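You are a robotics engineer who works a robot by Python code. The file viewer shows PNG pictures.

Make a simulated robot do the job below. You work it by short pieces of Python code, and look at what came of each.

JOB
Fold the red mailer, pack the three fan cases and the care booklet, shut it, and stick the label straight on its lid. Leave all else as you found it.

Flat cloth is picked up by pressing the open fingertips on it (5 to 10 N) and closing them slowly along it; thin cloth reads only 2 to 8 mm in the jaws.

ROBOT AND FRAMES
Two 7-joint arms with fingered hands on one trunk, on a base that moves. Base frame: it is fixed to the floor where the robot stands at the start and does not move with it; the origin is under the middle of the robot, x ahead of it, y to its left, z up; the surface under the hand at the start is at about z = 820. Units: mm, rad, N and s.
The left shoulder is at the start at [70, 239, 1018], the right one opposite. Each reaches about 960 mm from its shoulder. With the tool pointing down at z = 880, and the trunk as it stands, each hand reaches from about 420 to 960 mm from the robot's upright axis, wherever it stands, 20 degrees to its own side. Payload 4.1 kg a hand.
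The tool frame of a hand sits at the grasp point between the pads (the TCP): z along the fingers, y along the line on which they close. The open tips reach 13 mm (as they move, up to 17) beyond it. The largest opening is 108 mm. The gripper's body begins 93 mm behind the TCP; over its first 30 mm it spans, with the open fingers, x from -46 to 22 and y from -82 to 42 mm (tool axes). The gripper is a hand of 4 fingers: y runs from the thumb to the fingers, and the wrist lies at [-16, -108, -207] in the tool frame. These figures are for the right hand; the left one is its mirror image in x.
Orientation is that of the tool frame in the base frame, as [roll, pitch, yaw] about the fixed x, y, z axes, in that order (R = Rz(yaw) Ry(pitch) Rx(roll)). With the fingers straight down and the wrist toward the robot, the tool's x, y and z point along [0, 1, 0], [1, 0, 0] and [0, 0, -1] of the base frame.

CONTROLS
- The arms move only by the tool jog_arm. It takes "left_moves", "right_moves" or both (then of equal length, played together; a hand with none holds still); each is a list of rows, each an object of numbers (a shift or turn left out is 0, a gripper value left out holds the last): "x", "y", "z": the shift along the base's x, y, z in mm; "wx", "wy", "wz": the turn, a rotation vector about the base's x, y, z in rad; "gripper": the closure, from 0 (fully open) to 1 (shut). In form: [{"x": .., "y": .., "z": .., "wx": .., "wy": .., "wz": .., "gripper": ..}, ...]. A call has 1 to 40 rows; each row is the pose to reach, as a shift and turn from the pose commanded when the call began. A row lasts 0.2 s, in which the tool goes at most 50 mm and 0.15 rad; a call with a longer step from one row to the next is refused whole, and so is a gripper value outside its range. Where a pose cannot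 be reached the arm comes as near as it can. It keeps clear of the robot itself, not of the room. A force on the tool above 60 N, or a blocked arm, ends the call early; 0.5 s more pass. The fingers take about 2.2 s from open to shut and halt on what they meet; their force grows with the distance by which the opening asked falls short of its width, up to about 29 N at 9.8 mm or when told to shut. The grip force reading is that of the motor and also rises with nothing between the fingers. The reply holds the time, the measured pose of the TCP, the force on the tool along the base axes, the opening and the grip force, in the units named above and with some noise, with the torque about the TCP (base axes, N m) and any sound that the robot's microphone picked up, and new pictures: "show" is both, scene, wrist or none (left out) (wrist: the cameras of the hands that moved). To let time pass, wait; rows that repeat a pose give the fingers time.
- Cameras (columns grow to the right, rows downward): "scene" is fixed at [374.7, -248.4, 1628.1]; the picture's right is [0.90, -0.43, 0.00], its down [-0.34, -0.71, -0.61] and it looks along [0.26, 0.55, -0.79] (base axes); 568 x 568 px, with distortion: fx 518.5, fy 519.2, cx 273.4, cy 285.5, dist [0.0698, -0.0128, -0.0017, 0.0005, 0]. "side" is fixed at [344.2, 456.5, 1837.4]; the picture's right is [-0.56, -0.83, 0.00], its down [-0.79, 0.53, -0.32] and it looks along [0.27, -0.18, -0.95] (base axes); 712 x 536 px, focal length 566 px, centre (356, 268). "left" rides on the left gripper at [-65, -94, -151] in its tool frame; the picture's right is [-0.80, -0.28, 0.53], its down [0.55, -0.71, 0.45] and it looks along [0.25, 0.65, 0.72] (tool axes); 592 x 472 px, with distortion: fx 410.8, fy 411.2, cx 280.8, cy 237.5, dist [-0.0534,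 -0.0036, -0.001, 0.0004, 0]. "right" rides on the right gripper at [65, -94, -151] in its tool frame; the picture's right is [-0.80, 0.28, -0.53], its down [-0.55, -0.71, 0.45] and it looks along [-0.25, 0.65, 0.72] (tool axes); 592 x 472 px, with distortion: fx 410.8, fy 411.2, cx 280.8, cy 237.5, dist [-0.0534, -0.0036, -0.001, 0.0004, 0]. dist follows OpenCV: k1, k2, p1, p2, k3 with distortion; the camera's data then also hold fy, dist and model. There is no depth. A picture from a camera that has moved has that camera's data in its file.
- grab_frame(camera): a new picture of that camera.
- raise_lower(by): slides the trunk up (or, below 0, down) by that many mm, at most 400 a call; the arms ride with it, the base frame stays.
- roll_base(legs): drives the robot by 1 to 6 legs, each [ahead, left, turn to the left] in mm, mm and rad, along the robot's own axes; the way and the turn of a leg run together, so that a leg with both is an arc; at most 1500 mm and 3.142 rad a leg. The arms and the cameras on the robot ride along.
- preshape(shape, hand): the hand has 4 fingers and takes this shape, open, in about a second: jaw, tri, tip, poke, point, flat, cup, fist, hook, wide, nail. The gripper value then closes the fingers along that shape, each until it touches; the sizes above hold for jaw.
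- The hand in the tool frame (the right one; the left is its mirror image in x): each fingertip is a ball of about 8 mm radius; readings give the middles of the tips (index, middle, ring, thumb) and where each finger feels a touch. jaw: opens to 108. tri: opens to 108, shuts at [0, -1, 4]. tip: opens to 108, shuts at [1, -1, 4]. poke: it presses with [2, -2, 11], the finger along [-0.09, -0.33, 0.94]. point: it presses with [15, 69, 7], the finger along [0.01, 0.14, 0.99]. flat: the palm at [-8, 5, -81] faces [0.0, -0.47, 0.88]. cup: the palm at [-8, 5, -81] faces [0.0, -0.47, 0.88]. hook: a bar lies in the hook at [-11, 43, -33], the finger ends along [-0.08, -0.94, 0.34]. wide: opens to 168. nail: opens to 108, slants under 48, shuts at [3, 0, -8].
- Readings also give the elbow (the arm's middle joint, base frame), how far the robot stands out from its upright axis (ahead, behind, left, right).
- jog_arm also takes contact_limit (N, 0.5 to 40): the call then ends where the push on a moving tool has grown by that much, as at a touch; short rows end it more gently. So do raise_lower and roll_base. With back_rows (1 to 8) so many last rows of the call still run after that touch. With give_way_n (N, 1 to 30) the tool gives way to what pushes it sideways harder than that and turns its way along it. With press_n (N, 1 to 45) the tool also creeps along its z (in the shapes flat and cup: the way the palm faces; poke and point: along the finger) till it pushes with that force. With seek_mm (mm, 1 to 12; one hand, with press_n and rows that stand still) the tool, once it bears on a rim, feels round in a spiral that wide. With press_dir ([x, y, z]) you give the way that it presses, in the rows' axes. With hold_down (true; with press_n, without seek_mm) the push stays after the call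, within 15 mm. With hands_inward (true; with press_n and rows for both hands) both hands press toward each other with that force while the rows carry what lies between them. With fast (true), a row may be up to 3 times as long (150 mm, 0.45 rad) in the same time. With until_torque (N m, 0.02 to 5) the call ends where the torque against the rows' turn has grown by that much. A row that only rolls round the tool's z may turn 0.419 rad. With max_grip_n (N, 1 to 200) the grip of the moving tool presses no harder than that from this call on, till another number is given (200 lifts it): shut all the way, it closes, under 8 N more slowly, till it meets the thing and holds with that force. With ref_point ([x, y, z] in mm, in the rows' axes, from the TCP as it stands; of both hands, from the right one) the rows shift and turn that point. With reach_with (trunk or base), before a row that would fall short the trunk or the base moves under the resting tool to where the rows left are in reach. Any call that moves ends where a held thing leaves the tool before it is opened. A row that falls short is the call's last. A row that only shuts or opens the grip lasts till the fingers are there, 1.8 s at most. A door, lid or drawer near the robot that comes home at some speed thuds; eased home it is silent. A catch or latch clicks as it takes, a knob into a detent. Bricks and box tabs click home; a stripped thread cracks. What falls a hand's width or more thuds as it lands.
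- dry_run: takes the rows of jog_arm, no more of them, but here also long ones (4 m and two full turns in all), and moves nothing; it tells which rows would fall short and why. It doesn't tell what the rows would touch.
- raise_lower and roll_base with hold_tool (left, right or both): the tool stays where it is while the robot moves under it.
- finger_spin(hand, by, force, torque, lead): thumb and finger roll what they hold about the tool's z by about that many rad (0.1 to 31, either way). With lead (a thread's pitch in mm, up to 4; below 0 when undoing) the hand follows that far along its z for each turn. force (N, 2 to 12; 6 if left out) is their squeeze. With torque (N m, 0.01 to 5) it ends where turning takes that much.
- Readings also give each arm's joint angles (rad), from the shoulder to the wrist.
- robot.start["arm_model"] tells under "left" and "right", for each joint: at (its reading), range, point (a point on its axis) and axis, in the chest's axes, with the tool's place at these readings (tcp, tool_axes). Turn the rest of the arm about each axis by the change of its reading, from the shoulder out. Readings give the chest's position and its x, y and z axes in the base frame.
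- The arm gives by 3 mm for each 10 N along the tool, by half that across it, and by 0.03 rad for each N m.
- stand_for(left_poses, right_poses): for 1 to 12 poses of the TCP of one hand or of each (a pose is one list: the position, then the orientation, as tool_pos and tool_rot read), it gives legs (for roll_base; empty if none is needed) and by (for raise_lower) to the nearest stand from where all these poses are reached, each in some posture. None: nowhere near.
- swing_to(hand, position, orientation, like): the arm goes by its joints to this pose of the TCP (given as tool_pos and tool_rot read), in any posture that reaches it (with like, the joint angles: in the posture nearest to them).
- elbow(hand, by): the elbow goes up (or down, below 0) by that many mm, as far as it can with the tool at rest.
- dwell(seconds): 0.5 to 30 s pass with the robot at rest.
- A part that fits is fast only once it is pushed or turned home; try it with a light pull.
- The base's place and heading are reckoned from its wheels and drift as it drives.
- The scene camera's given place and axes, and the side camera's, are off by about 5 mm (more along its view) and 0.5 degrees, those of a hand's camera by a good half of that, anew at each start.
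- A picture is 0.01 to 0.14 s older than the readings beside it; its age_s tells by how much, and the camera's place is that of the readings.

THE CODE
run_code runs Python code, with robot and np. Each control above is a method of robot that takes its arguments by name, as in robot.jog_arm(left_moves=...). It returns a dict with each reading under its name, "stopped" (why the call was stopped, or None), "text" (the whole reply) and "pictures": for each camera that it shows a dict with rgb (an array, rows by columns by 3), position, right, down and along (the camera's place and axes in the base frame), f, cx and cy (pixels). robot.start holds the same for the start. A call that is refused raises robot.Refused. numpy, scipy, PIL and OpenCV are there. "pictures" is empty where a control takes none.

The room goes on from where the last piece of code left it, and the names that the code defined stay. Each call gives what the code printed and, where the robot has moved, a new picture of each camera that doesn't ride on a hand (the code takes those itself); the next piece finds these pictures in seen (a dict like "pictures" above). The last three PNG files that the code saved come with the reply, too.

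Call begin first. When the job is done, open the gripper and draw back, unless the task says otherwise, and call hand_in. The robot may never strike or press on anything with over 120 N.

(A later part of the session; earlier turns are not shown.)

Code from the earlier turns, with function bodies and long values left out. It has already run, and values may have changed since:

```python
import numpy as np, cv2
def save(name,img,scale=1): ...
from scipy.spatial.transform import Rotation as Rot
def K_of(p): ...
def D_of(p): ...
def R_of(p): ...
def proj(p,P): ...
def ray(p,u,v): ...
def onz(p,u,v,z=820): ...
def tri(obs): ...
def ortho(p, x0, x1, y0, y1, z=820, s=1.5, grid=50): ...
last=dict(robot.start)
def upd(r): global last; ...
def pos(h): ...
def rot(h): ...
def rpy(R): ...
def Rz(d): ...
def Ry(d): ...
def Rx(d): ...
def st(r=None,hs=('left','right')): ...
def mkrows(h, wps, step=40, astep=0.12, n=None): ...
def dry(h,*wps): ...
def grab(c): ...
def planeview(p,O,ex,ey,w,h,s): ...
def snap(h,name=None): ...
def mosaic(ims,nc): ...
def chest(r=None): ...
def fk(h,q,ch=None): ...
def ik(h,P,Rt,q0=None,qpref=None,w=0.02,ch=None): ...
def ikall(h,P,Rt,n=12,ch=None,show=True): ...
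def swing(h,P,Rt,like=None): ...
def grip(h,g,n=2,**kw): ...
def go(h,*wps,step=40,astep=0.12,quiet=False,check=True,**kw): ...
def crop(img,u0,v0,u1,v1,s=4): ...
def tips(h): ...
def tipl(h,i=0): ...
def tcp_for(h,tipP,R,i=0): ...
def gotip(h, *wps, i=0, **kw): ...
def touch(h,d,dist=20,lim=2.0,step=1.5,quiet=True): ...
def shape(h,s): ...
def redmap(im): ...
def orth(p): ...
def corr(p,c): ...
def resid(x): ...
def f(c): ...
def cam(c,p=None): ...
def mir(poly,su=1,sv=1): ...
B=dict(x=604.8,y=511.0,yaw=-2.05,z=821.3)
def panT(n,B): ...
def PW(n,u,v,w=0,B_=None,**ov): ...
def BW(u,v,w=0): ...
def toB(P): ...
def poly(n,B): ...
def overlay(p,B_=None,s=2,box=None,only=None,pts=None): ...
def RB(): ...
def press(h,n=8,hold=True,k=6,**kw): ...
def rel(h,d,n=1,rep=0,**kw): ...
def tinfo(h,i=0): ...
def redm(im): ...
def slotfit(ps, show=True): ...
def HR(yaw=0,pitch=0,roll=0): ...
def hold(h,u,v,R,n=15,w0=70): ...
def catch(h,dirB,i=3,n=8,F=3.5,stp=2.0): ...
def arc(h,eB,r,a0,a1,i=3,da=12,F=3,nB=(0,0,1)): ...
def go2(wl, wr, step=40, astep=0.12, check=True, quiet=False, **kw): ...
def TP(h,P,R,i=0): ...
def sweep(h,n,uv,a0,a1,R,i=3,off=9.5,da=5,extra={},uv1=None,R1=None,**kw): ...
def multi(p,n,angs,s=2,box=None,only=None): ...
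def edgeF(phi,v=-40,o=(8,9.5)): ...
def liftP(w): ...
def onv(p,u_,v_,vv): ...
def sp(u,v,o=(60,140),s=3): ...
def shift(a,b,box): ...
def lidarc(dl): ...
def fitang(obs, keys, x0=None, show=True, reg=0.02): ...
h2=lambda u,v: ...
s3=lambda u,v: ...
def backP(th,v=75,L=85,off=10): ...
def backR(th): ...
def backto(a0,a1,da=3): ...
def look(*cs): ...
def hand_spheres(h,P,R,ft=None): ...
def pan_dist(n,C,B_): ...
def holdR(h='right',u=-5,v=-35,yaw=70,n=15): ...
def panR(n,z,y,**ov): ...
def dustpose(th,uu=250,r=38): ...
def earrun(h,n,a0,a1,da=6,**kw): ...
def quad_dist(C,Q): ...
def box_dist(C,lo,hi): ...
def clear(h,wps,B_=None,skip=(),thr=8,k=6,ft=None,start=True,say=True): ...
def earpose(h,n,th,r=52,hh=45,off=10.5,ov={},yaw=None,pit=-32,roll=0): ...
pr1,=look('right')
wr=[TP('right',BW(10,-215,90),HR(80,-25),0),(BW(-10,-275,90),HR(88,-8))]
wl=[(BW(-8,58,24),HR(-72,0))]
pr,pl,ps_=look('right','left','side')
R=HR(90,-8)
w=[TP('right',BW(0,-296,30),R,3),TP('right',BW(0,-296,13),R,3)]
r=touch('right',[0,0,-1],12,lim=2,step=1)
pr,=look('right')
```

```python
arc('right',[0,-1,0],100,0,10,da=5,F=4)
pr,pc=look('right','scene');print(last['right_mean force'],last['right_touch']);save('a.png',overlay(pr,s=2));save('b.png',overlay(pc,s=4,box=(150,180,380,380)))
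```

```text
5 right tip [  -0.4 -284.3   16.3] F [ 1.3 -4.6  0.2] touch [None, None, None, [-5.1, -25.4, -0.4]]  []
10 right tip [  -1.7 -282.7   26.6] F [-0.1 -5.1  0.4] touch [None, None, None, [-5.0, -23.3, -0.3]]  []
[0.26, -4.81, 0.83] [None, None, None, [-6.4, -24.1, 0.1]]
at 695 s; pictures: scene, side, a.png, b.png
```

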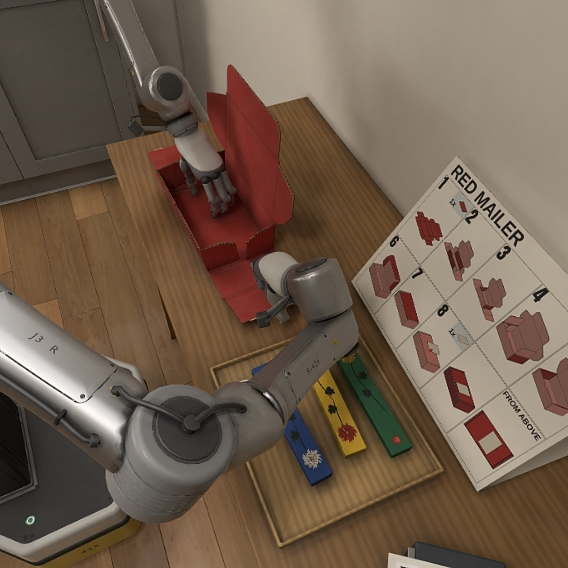

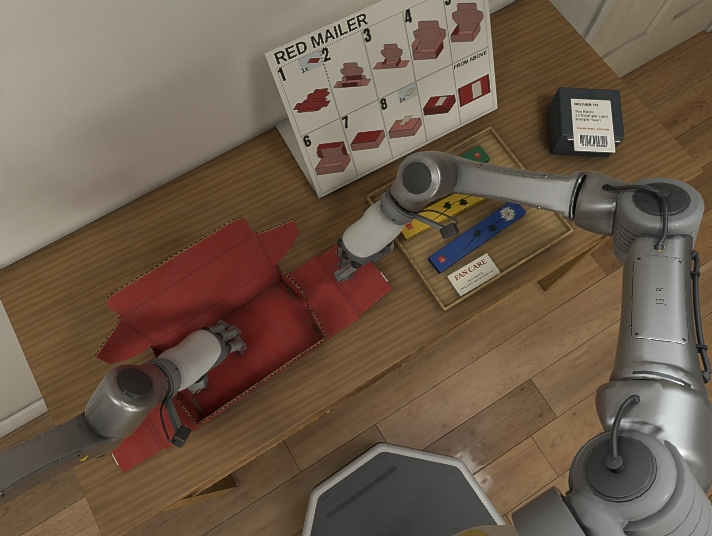

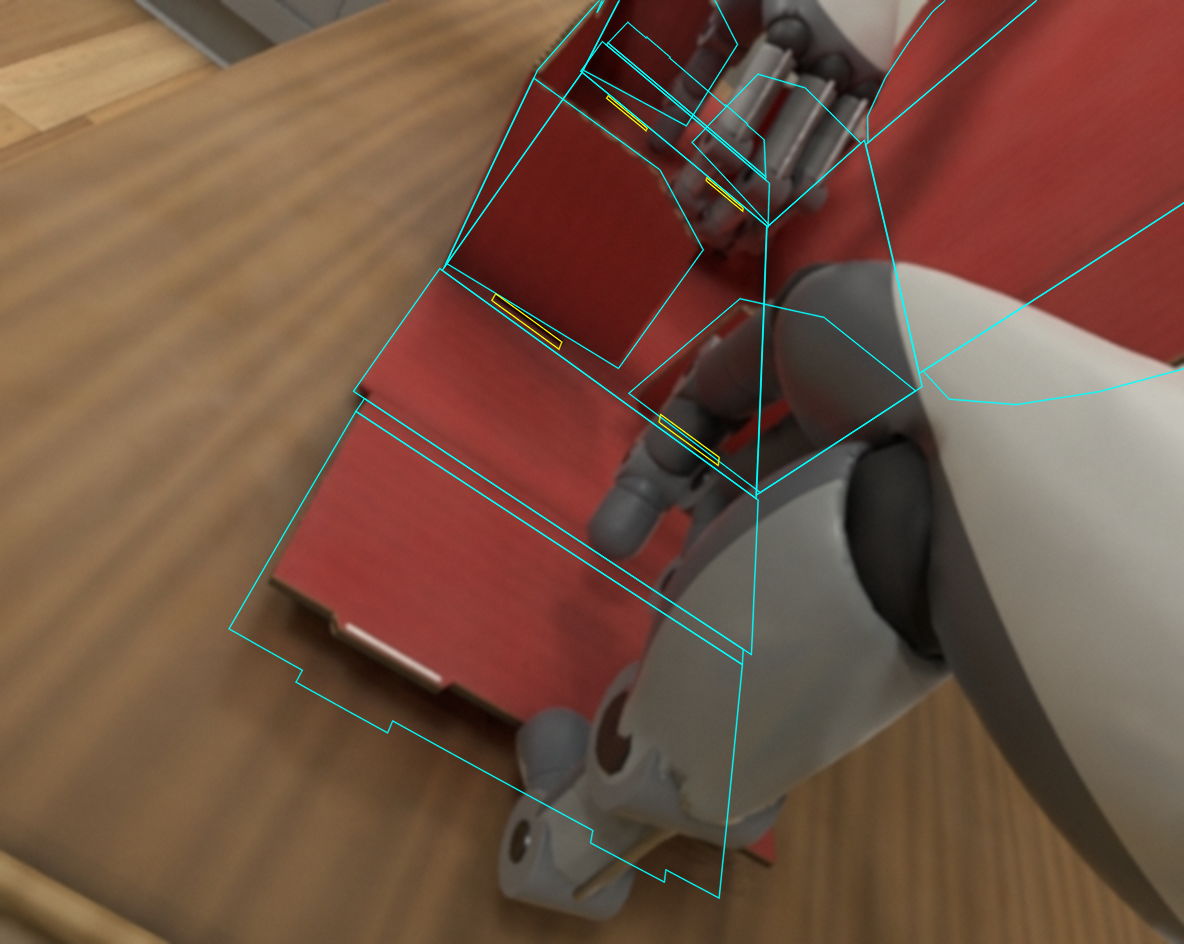

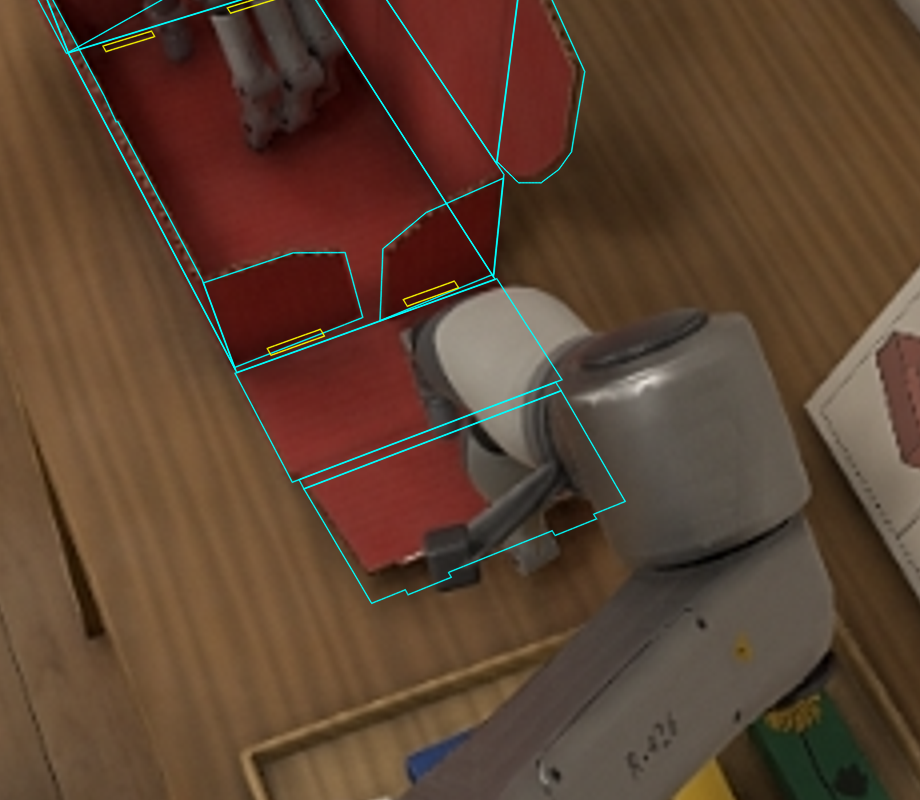

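```python
arc('right',[0,-1,0],78,13,49,da=12,F=3.2)
pr,pc=look('right','scene');print(last['right_mean force'],last['right_touch'])
Bq={**B,'rR':24,'iR':24}
save('a.png',overlay(pr,Bq,s=2));save('b.png',overlay(pc,Bq,s=4,box=(150,180,380,380)))
```

```text
25 right tip [  -1.1 -279.3   42.7] F [ 0.7 -3.8  0.5] touch [None, None, None, [-6.8, -24.6, 0.8]]  []
37 right tip [  -2.8 -271.3   56.4] F [-0.3 -3.4  0.6] touch [None, None, None, [-6.6, -25.0, 0.2]]  []
49 right tip [  -1.2 -259.4   68.2] F [-0.6 -0.6  0. ] touch None  []
[0.2, 0.16, -0.02] [None, None, None, [-6.6, -25.0, 0.2]]
at 701 s; pictures: scene, side, a.png, b.png
```

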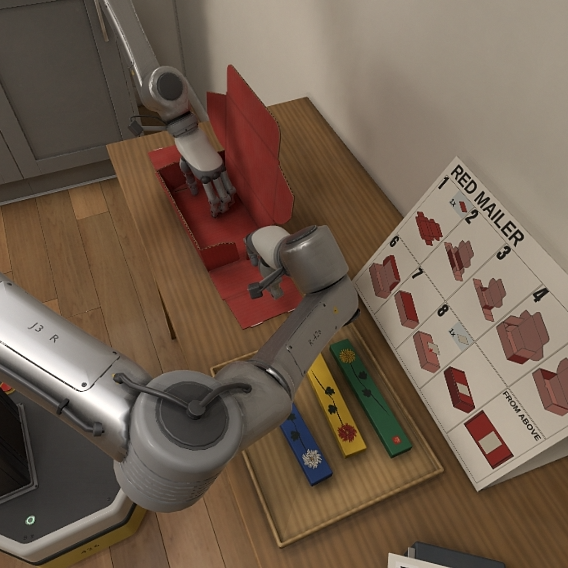

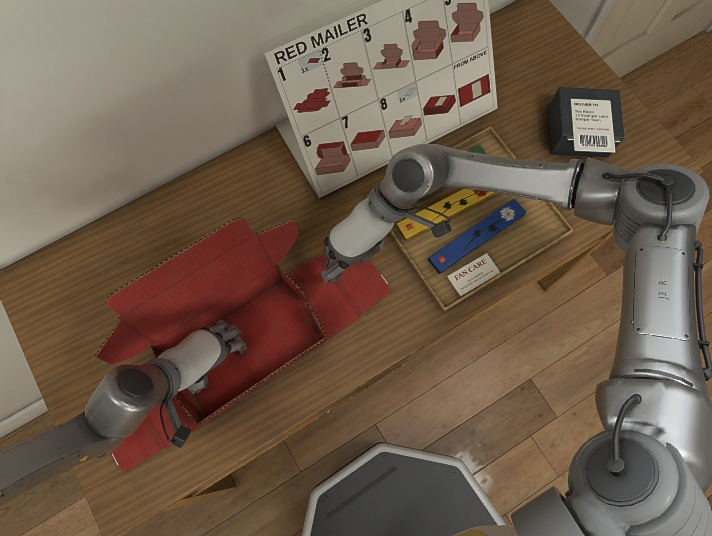

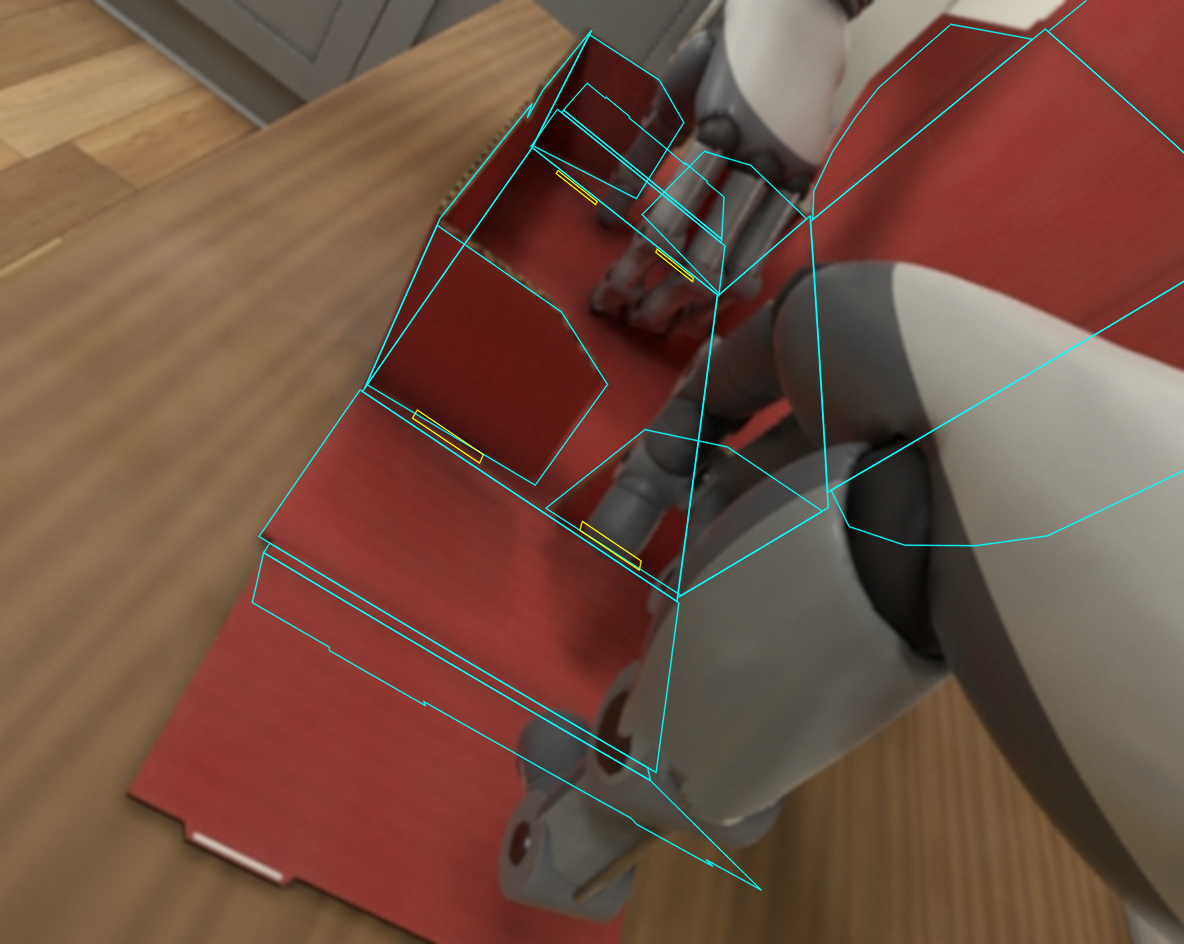

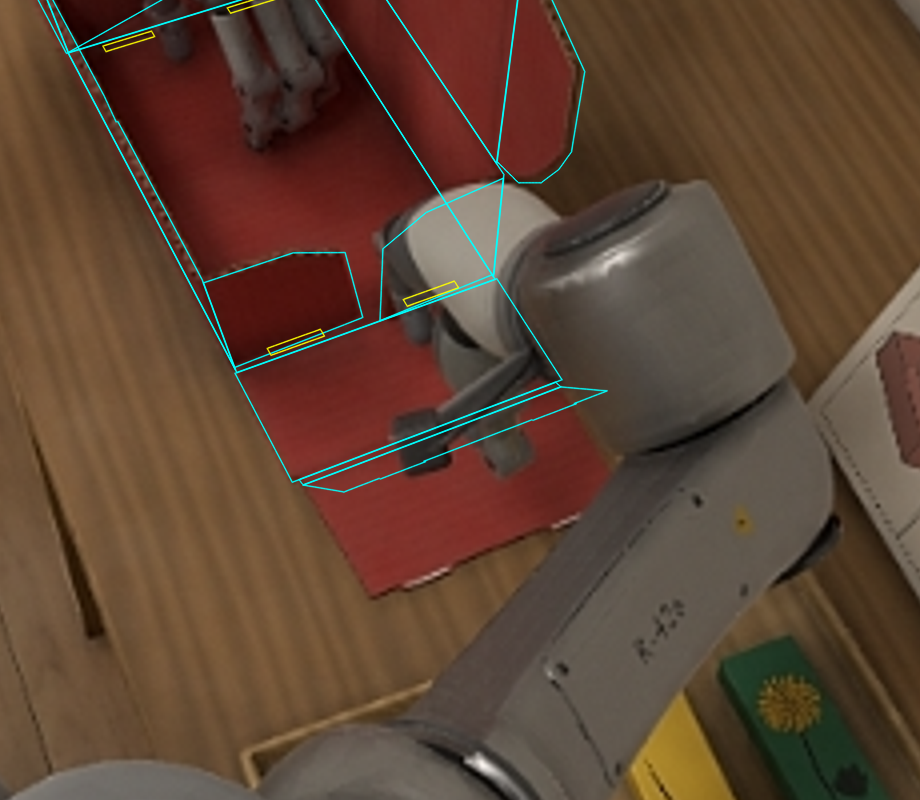

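```python
def arc2(h,sv,r,a0,a1,p0,p1,F=6,da=12,i=3,c=(-3,4,8),check=True):
    e=RB().apply([0,sv,0]);n=np.array([0,0,1.]);N=max(1,int(np.ceil(max(abs(a1-a0),abs(p1-p0)*0.7)/da)))
    A=np.linspace(a0,a1,N+1);Pp=np.linspace(p0,p1,N+1);ax=RB().apply([sv,0,0])
    pt=lambda a:r*(np.cos(np.radians(a))*e+np.sin(np.radians(a))*n)
    for j in range(N):
        cl=np.array(last[h+'_fingertips'][i])+np.array(c)*([1,1,1] if h=='right' else [-1,1,1]);cw=rot(h).apply(cl)
        k=max(3,int(np.ceil(r*np.radians(abs(A[j+1]-A[j]))/3)),int(np.ceil(abs(Pp[j+1]-Pp[j])/2.5)))
        rows=[]
        for m in range(1,k+1):
            t=m/k;wv=ax*np.radians(Pp[j+1]-Pp[j])*t
            d=pt(A[j]+(A[j+1]-A[j])*t)-pt(A[j])+cw-Rot.from_rotvec(wv).apply(cw)
            rows.append(dict(zip(['x','y','z','wx','wy','wz'],map(float,np.r_[d,wv]))))
        if check:
            d=robot.dry_run(**{h+'_moves':rows})
            if 'would fall short' in d['text']: raise RuntimeError(d['text'])
        kw=dict(press_n=F,press_dir=[float(x) for x in -pt((A[j]+A[j+1])/2)/r]) if F else {}
        upd(robot.jog_arm(**{h+'_moves':rows+[rows[-1]]*2},**kw));print(round(A[j+1]),round(Pp[j+1]),end=' ');tinfo(h,i)
        if F and np.linalg.norm(last[h+'_wrist_force'])<1.5: print('lost');return False
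    return True
# check sign of pitch axis and clearance
Rt=Rot.from_rotvec(RB().apply([-1,0,0])*np.radians(-37))*HR(90,-8);print(np.degrees((Rt*HR(90,-45).inv()).magnitude()))
for a,p in[(20,-8),(22,-30),(30,-40),(60,-42),(90,-35),(105,-25)]:
    P=BW(0,-(206+80*np.cos(np.radians(a))),7+78*np.sin(np.radians(a)));w=TP('right',P,HR(90,p),3)
    print(a,p,end=' ');clear('right',[w],{**B,'rR':a/2,'iR':a/2},start=False,thr=15);q,e,an,pts=ik('right',*w);print(q.round(2),round(e,1),pts[3].round(),pts[5].round())
R=HR(90,-8)
w=[TP('right',BW(0,-294,60),R,3),TP('right',BW(0,-294,13),R,3)]
go('right',*w,step=20,quiet=True)
r=touch('right',[0,0,-1],12,lim=2,step=1);tinfo('right',3)
catch('right',[0,1,0],n=8,F=3.5)
```

```text
1.2773391167950472e-14
20 -8 clear right {'iR': (-0.3, 'tip3', 0.0)}
[ 0.8   1.1  -1.24  1.48 -0.91  0.87  1.6 ] 0.0 [ 374.  -40. 1146.] [ 635.  138. 1040.]
22 -30 clear right {'iR': (-0.2, 'tip3', 1.0)}
[ 0.64  1.06 -1.15  1.38 -0.47  1.01  1.19] 0.0 [ 345.  -42. 1107.] [636.  78. 990.]
30 -40 clear right {'iR': (-0.2, 'tip3', 1.0)}
[ 0.61  1.04 -1.14  1.34 -0.3   1.1   1.06] 0.0 [ 341.  -39. 1094.] [636.  62. 969.]
60 -42 clear right {'iR': (-0.7, 'tip3', 1.0)}
[ 0.62  1.04 -1.12  1.43 -0.29  1.04  1.11] 0.0 [ 343.  -39. 1098.] [636.  88. 991.]
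90 -35 clear right {'iR': (-1.7, 'tip3', 1.0)}
[ 0.68  1.03 -1.12  1.53 -0.46  0.89  1.29] 0.0 [ 360.  -32. 1106.] [ 635.  141. 1024.]
105 -25 clear right {'iR': (-2.4, 'tip3', 0.0)}
[ 0.79  1.03 -1.2   1.58 -0.66  0.78  1.5 ] 0.0 [ 385.  -24. 1126.] [ 634.  185. 1050.]
right tip [  -0.6 -293.3    7.3] F [-0.3 -0.1 -0.5] touch [None, None, None, [3.5, -26.6, 0.6]] stopped in row 6 (right hand): the force on the tool changed by as much as was asked; the commanded pose now lies on the row's line, as far along as the tool got []
right tip [   0.6 -283.5    7.8] F [-1.1 -4.1  2.6] touch [None, None, None, [-3.0, -26.8, -0.9]]  []
at 710 s; pictures: scene, side
```

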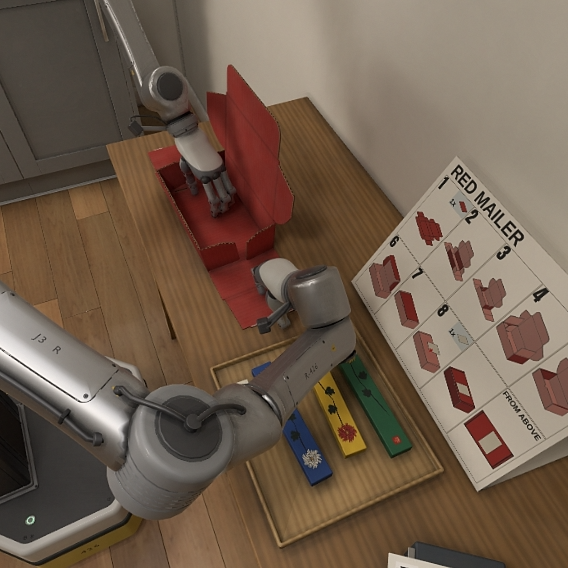

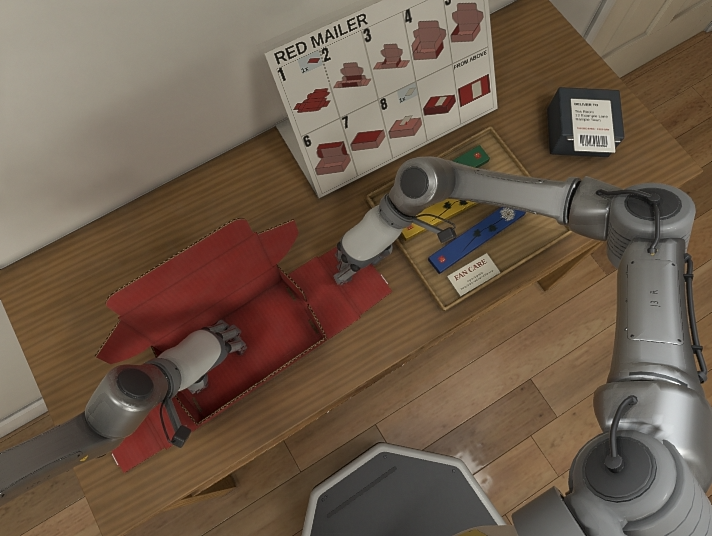

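```python
ok=arc2('right',-1,85,0,12,-8,-8,F=4.5,da=6)
if ok: ok=arc2('right',-1,78,13,24,-8,-20,F=5.5,da=8)
if ok: ok=arc2('right',-1,76,24,40,-20,-42,F=6,da=8)
pr,pc=look('right','scene');print(last['right_mean force'],last['right_touch'],toB(tips('left'))[0])
Bq={**B,'rR':20,'iR':20}
save('a.png',overlay(pr,Bq,s=2));save('b.png',overlay(pc,Bq,s=4,box=(150,180,380,380)))
```

```text
6 -8 right tip [   1.9 -283.7   13.9] F [-0.4 -5.4 -0.3] touch [None, None, None, [-7.4, -26.2, -0.1]]  []
12 -8 right tip [   0.7 -283.1   24.7] F [ 0.6 -6.1  0.7] touch [None, None, None, [-7.0, -25.5, 0.2]]  []
18 -14 right tip [   1.  -280.9   32.1] F [-0.4 -6.2  1. ] touch [None, None, None, [-7.7, -24.9, 0.4]]  []
24 -20 right tip [   1.3 -277.3   38.4] F [-0.1 -7.4  2.5] touch [None, None, None, [-6.9, -24.7, -1.0]]  []
32 -31 right tip [   0.4 -274.3   47.9] F [-1.1 -8.7  4.2] touch [None, None, None, [-0.1, -24.9, -0.4]]  []
40 -42 right tip [   1.2 -267.9   54.4] F [-0.6 -6.4  3.2] touch [None, None, None, [4.5, -25.1, 0.1]]  []
[-1.18, -7.15, 4.48] [None, None, None, [4.2, -26.8, 1.4]] [-2.81475105 11.338731    9.92156625]
at 719 s; pictures: scene, side, a.png, b.png
```

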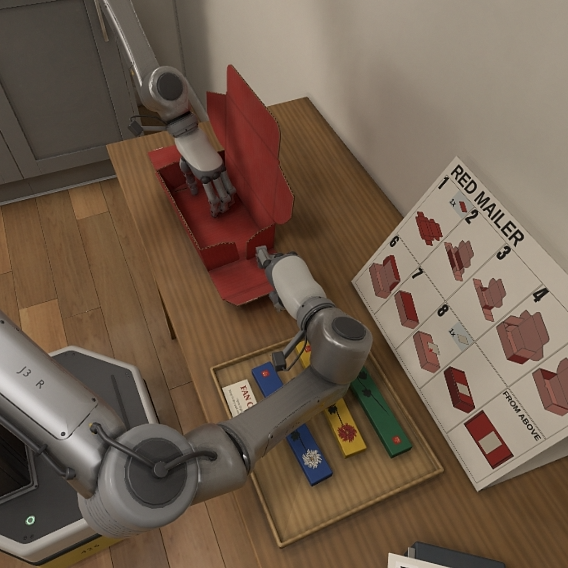

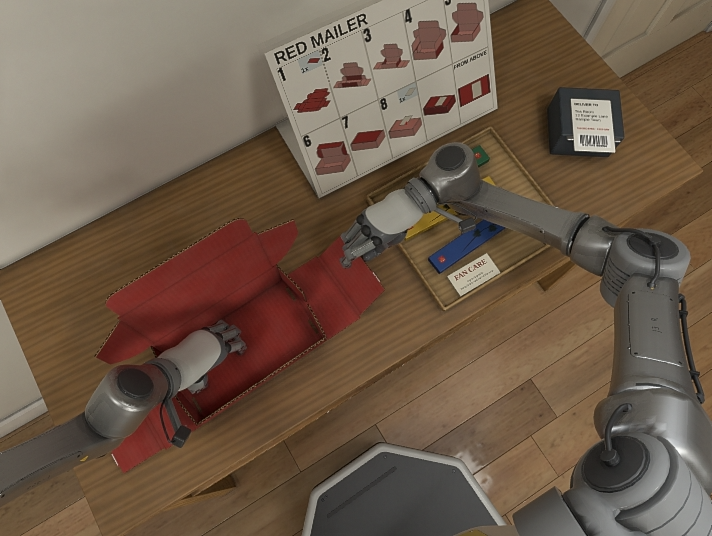

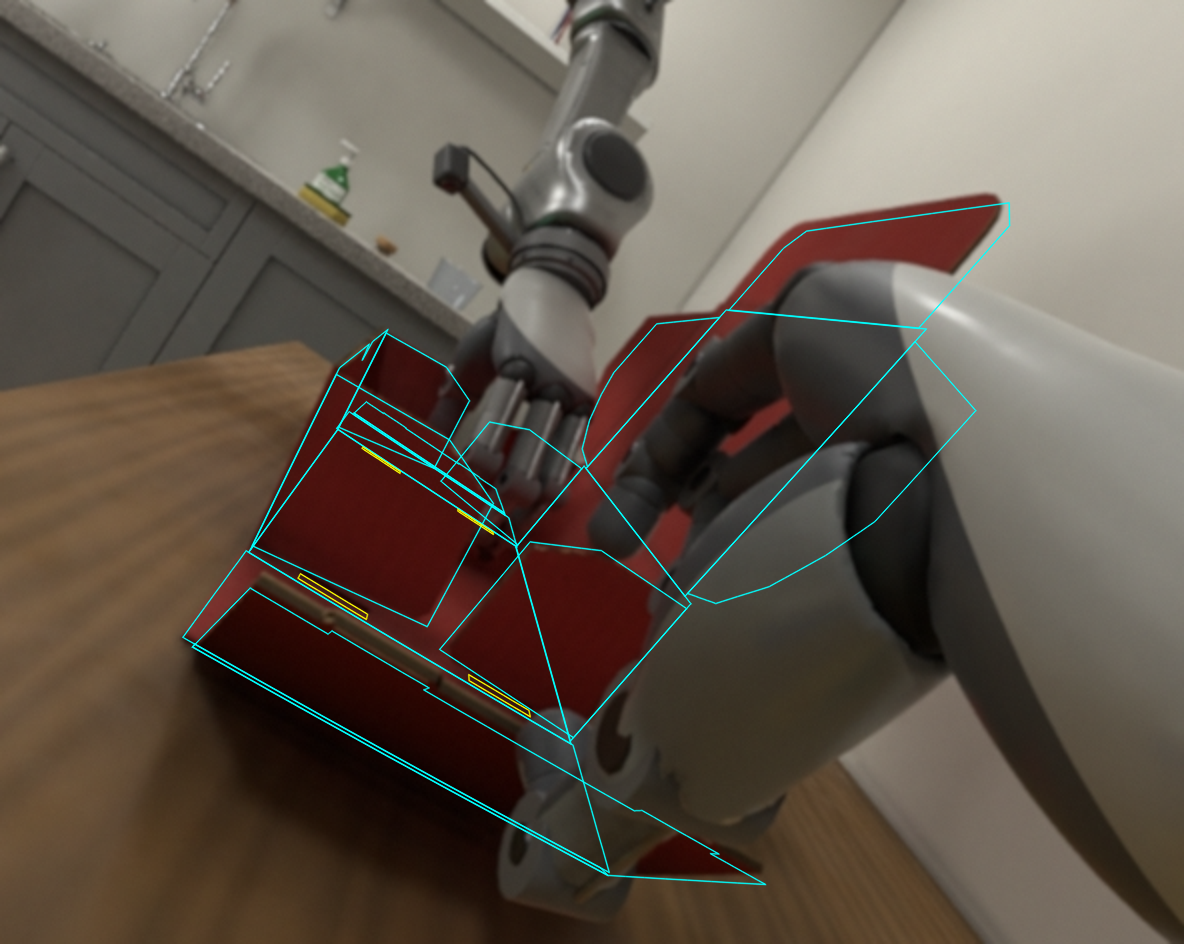

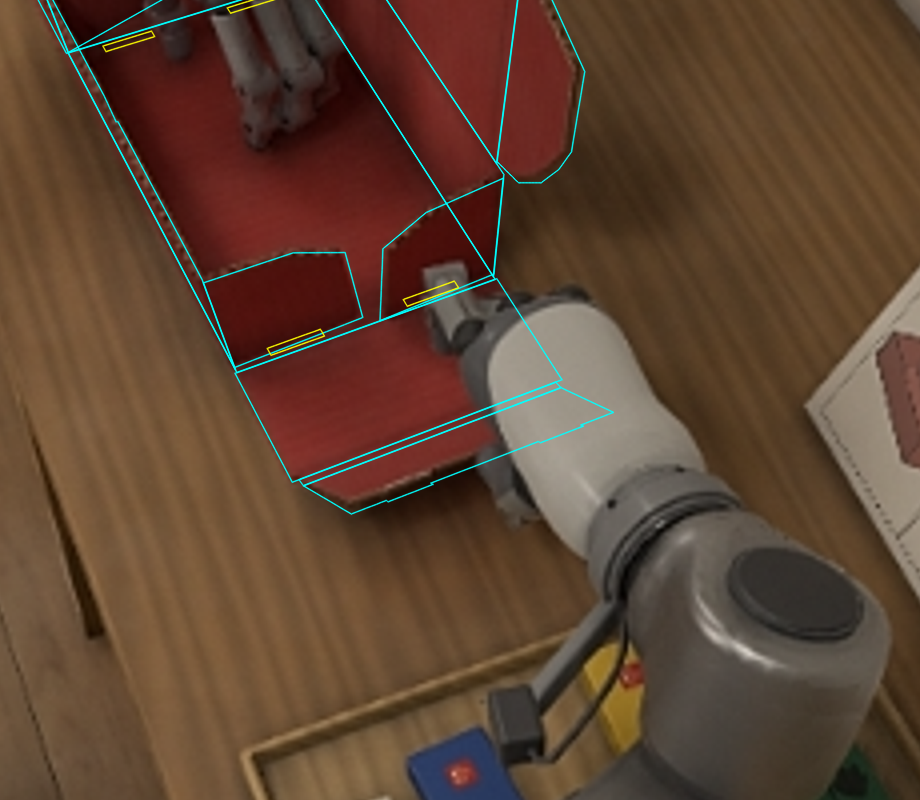

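```python
ok=arc2('right',-1,76,43,70,-42,-22,F=7,da=9)
if ok: ok=arc2('right',-1,76,70,100,-22,-5,F=7,da=10)
pr,pc=look('right','scene');print(last['right_mean force'],last['right_touch'],toB(tips('left'))[0])
Bq={**B,'rR':50,'iR':50}
save('a.png',overlay(pr,Bq,s=2));save('b.png',overlay(pc,Bq,s=4,box=(150,180,380,380)))
```

```text
52 -35 right tip [   1.1 -261.1   62.6] F [ 0.6 -5.5  2.9] touch [None, None, None, [2.9, -27.2, 1.8]]  []
61 -29 right tip [   1.5 -249.8   71.1] F [-0.8 -4.5  4.7] touch [None, None, None, [3.8, -25.6, -0.4]]  []
70 -22 right tip [   1.2 -237.5   76.8] F [-0.2 -3.4  4. ] touch [None, None, None, [3.3, -26.8, 1.3]]  []
80 -16 right tip [   0.4 -222.7   81.7] F [-0.3 -2.5  5.9] touch [None, None, None, [4.5, -25.9, 1.1]]  []
90 -11 right tip [   0.9 -208.6   82.9] F [-0.4 -2.4  6.3] touch [None, None, None, [4.0, -27.7, 1.8]]  []
100 -5 right tip [   2.6 -194.5   82.1] F [-0.4 -0.3  6.4] touch [None, None, None, [3.1, -28.5, -0.3]]  []
[-0.48, -0.18, 6.0] [None, None, None, [2.5, -29.3, 0.5]] [-1.20932213 11.71635252  9.42156625]
at 729 s; pictures: scene, side, a.png, b.png
```

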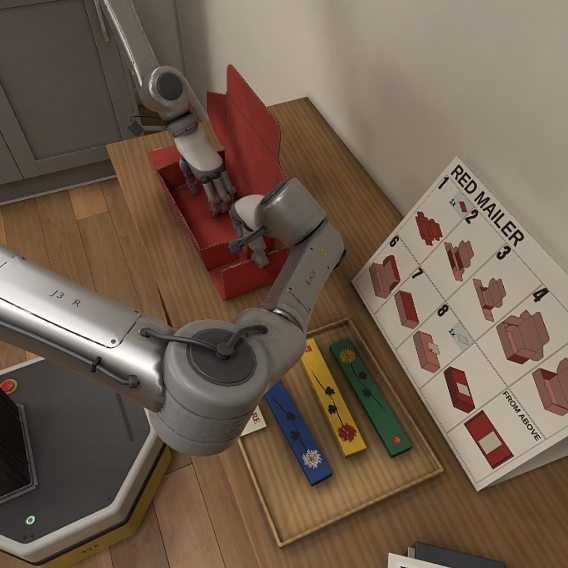

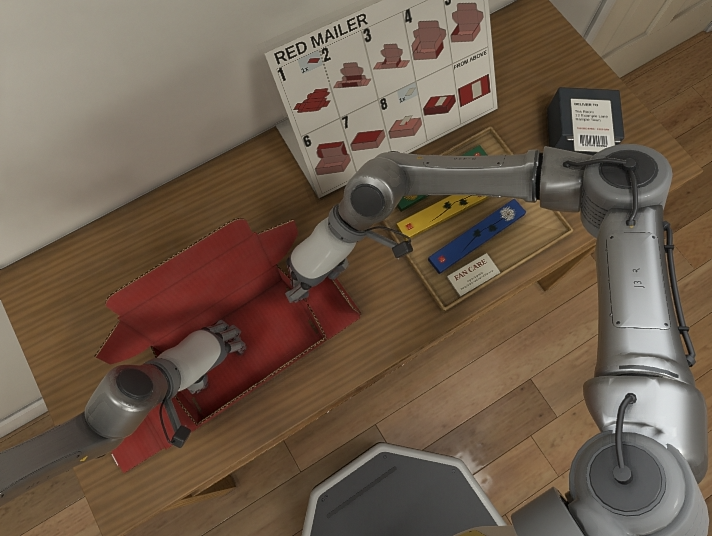

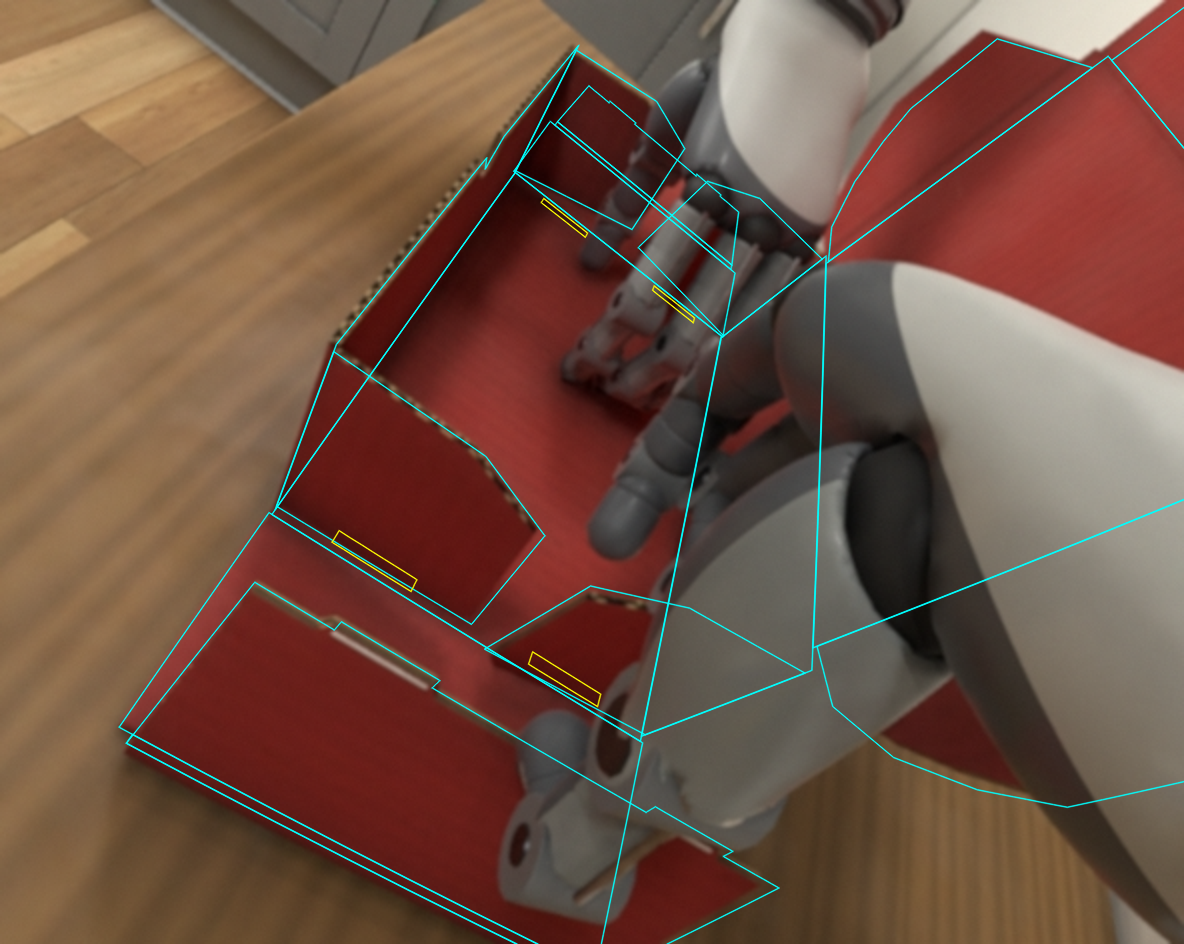

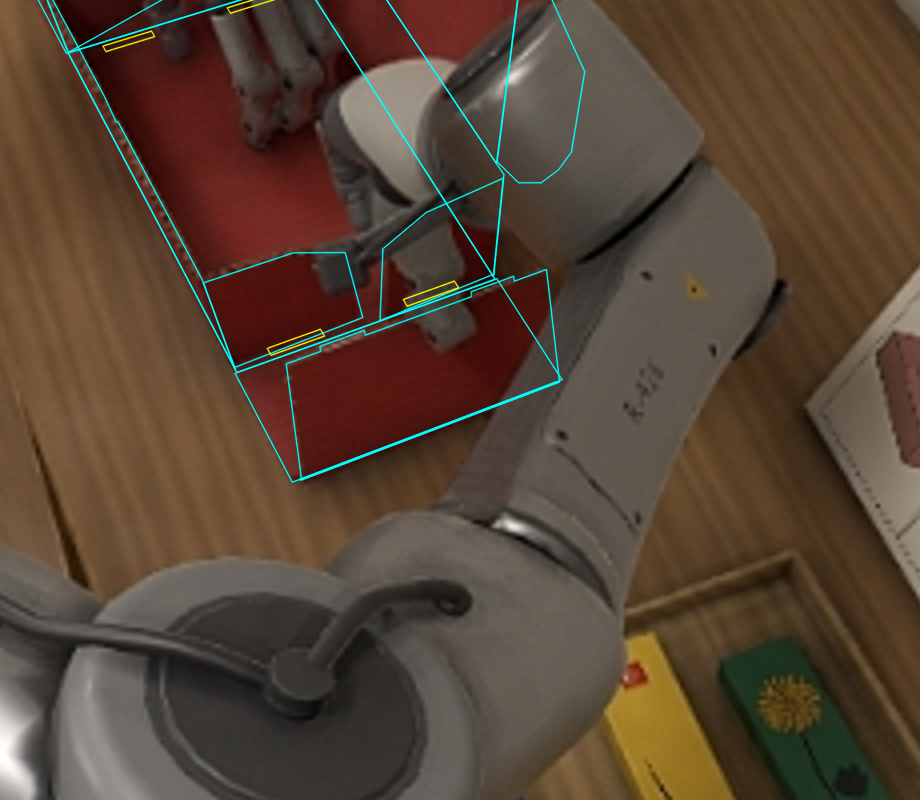

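```python
ok=arc2('right',-1,76,100,65,-5,-15,F=4,da=18)
w=[(pos('right')+RB().apply([0,-25,25]),None),(pos('right')+RB().apply([0,-50,40]),None)]
go('right',*w,step=10,quiet=True)
pr,pc=look('right','scene')
ims=[overlay(pr,{**B,'rR':a/2,'iR':a/2},s=1.5,only=['sR','iR']) for a in(40,55)]
save('a.png',np.hstack(ims));save('b.png',np.hstack([overlay(pc,{**B,'rR':a/2,'iR':a/2},s=4,box=(150,180,380,380),only=['sR','iR']) for a in(40,55)]))
```

```text
82 -10 right tip [   0.3 -219.3   82.1] F [-0.  -1.1  4.4] touch [None, None, None, [2.7, -27.2, 1.2]]  []
65 -15 right tip [   1.7 -242.8   74.3] F [-0.2 -1.9  4.6] touch [None, None, None, [3.3, -27.1, 0.7]]  []
at 736 s; pictures: scene, side, a.png, b.png
```

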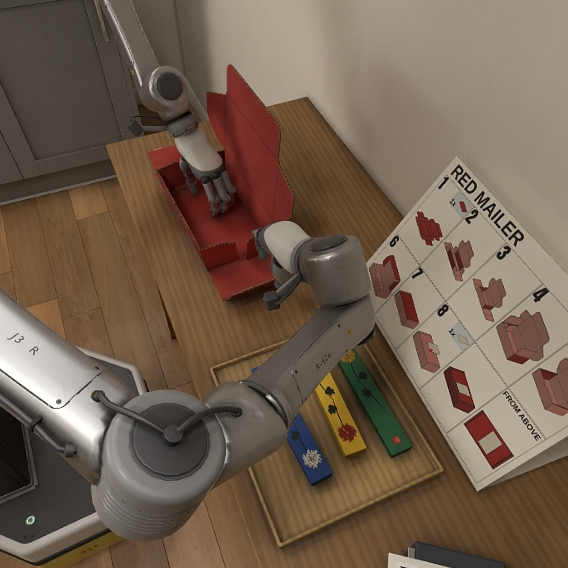

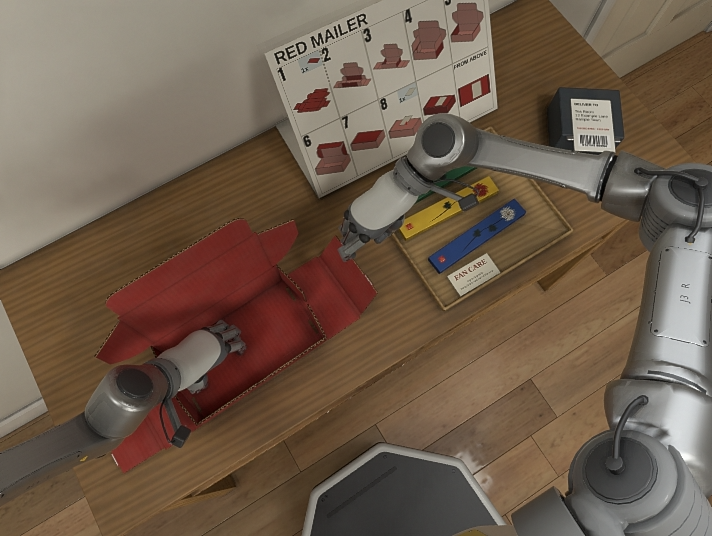

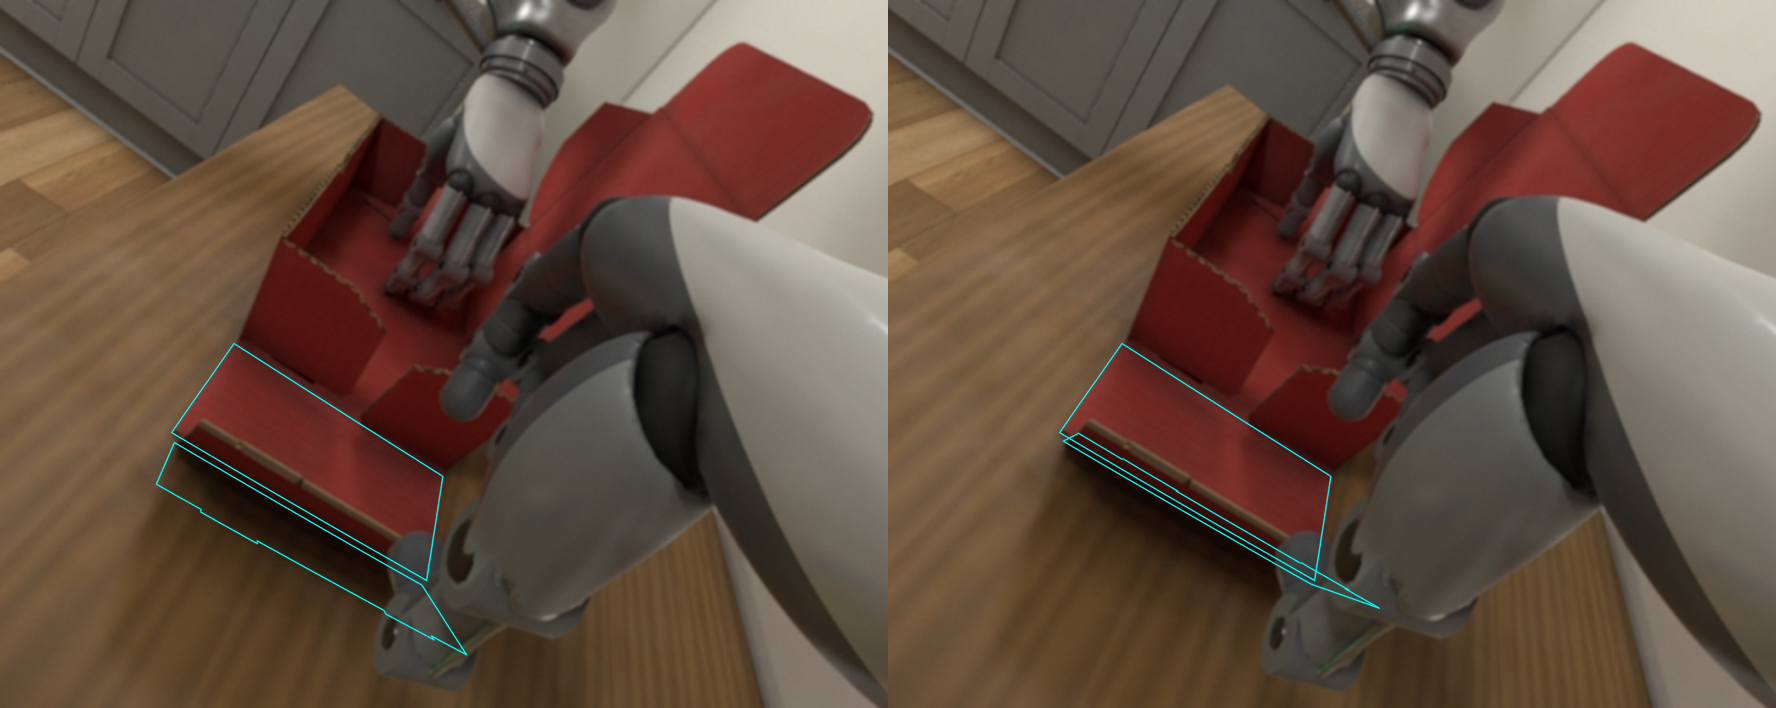

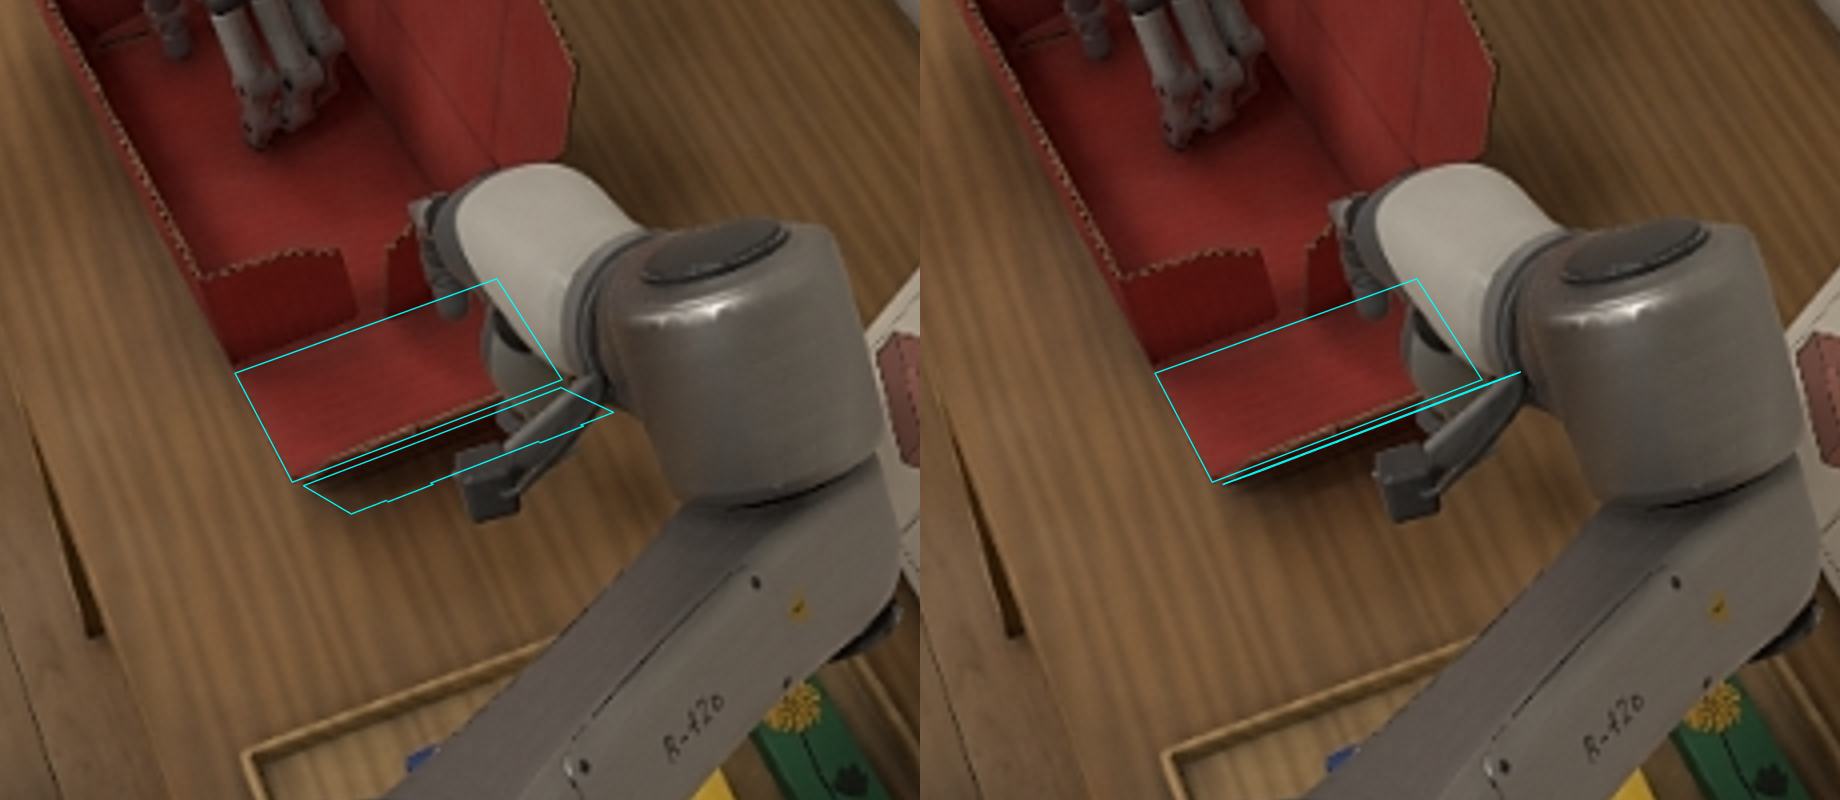

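```python
B.update(rR=30,iR=30,sR=0)
def jawft(h,g):
    y=61-53.5*g;m=1 if h=='right' else -1
    return np.array([[9*m,y,4],[-10*m,y+0.5,4],[-28*m,y+0.5,0],[(-7+8*g)*m,-y,2+g]])
def jawT(h,sv,T,pitch,g,u0=-9,yaw=90):
    R=HR(-sv*yaw,pitch);th=jawft(h,g)[3].copy();th[0]=0
    return (BW(u0,sv*T[0],T[1])-R.apply(th),R,float(np.clip(g,0,1)))
def jawTF(h,sv,T,Fi,u0=-9,yaw=90):
    T=np.array(T,float);Fi=np.array(Fi,float);d=np.linalg.norm(T-Fi);g=np.clip((61-d/2)/53.5,0,1)
    pitch=-np.degrees(np.arctan2(Fi[1]-T[1],T[0]-Fi[0]))-np.degrees(1.5/d)
    return jawT(h,sv,T,pitch,g,u0,yaw)
def Tarc(th,r=62,off=9.5):
    t=np.radians(th);return np.array([127.5+r*np.cos(t)+off*np.sin(t),r*np.sin(t)-off*np.cos(t)])
def Farc(ph,r=50,off=9.5,H=(122,75)):
    t=np.radians(ph);return np.array([H[0]-r*np.sin(t)-off*np.cos(t)*-1*-1*-1,H[1]+r*np.cos(t)+off*np.sin(t)])
print([Farc(p).round(1) for p in(60,90,120,150,180)])
go('right',(pos('right')+[0,-10,25],None),quiet=True)
shape('right','jaw');grip('right',0.0);print(last['right_fingertips'])
w0=jawT('right',-1,(290,70),-30,0);w1=jawT('right',-1,(262,22),-30,0);w2=jawT('right',-1,(232,11),-30,0)
clear('right',[w0,w1,w2],thr=15)
for th in(15,30,45,60,75,90):
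    w=jawT('right',-1,Tarc(th),-33,0);print(th,end=' ');clear('right',[w],{**B,'sR':th},start=False,thr=12)
dry('right',w0,w1,w2,*[jawT('right',-1,Tarc(th),-33,0) for th in(15,45,70,90)])
```

```text
[array([ 83.4, 108.2]), array([72. , 84.5]), array([73.9, 58.2]), array([88.8, 36.4]), array([112.5,  25. ])]
[[8.4, 56.9, 5.0], [-10.0, 60.9, 4.7], [-27.7, 61.6, 0.8], [-6.8, -62.3, 2.6]]
clear right {'table': (3.1, 'tip3', 3.0), 'efR': (-6.8, 'tip0', 3.0), 'ebR': (-0.2, 'tip2', 3.0), 'iR': (-9.6, 'th', 3.0)}
15 clear right {'sR': (-5.0, 'th', 0.0), 'rR': (-5.4, 'th', 0.0), 'iR': (-9.4, 'th', 1.0), 'table': (-1.0, 'tip3', 1.0)}
30 clear right {'sR': (-7.3, 'th', 1.0), 'rR': (-10.2, 'th', 0.0), 'iR': (-9.1, 'th', 0.0)}
45 clear right {'sR': (-5.8, 'th', 1.0), 'rR': (-7.7, 'th', 1.0), 'iR': (-7.4, 'th', 0.0)}
60 clear right {'sR': (-2.2, 'th', 1.0), 'rR': (-2.8, 'th', 0.0), 'iR': (-2.3, 'th', 1.0)}
75 clear right {'sR': (1.1, 'tip3', 1.0), 'rR': (1.7, 'th', 0.0), 'iR': (2.7, 'th', 1.0)}
90 clear right {'efR': (1.0, 'tip3', 1.0), 'ebR': (1.0, 'tip3', 0.0), 'sR': (0.8, 'tip3', 1.0), 'rR': (5.7, 'th', 0.0), 'iR': (7.5, 'th', 0.0)}
every row is in reach
right fingertips at the last pose, as now bent (base frame): [[597.0, 487.0, 944.0], [615.0, 491.0, 947.0], [633.0, 489.0, 951.0], [613.0, 387.0, 883.0]]
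at 739 s; pictures: scene, side
```

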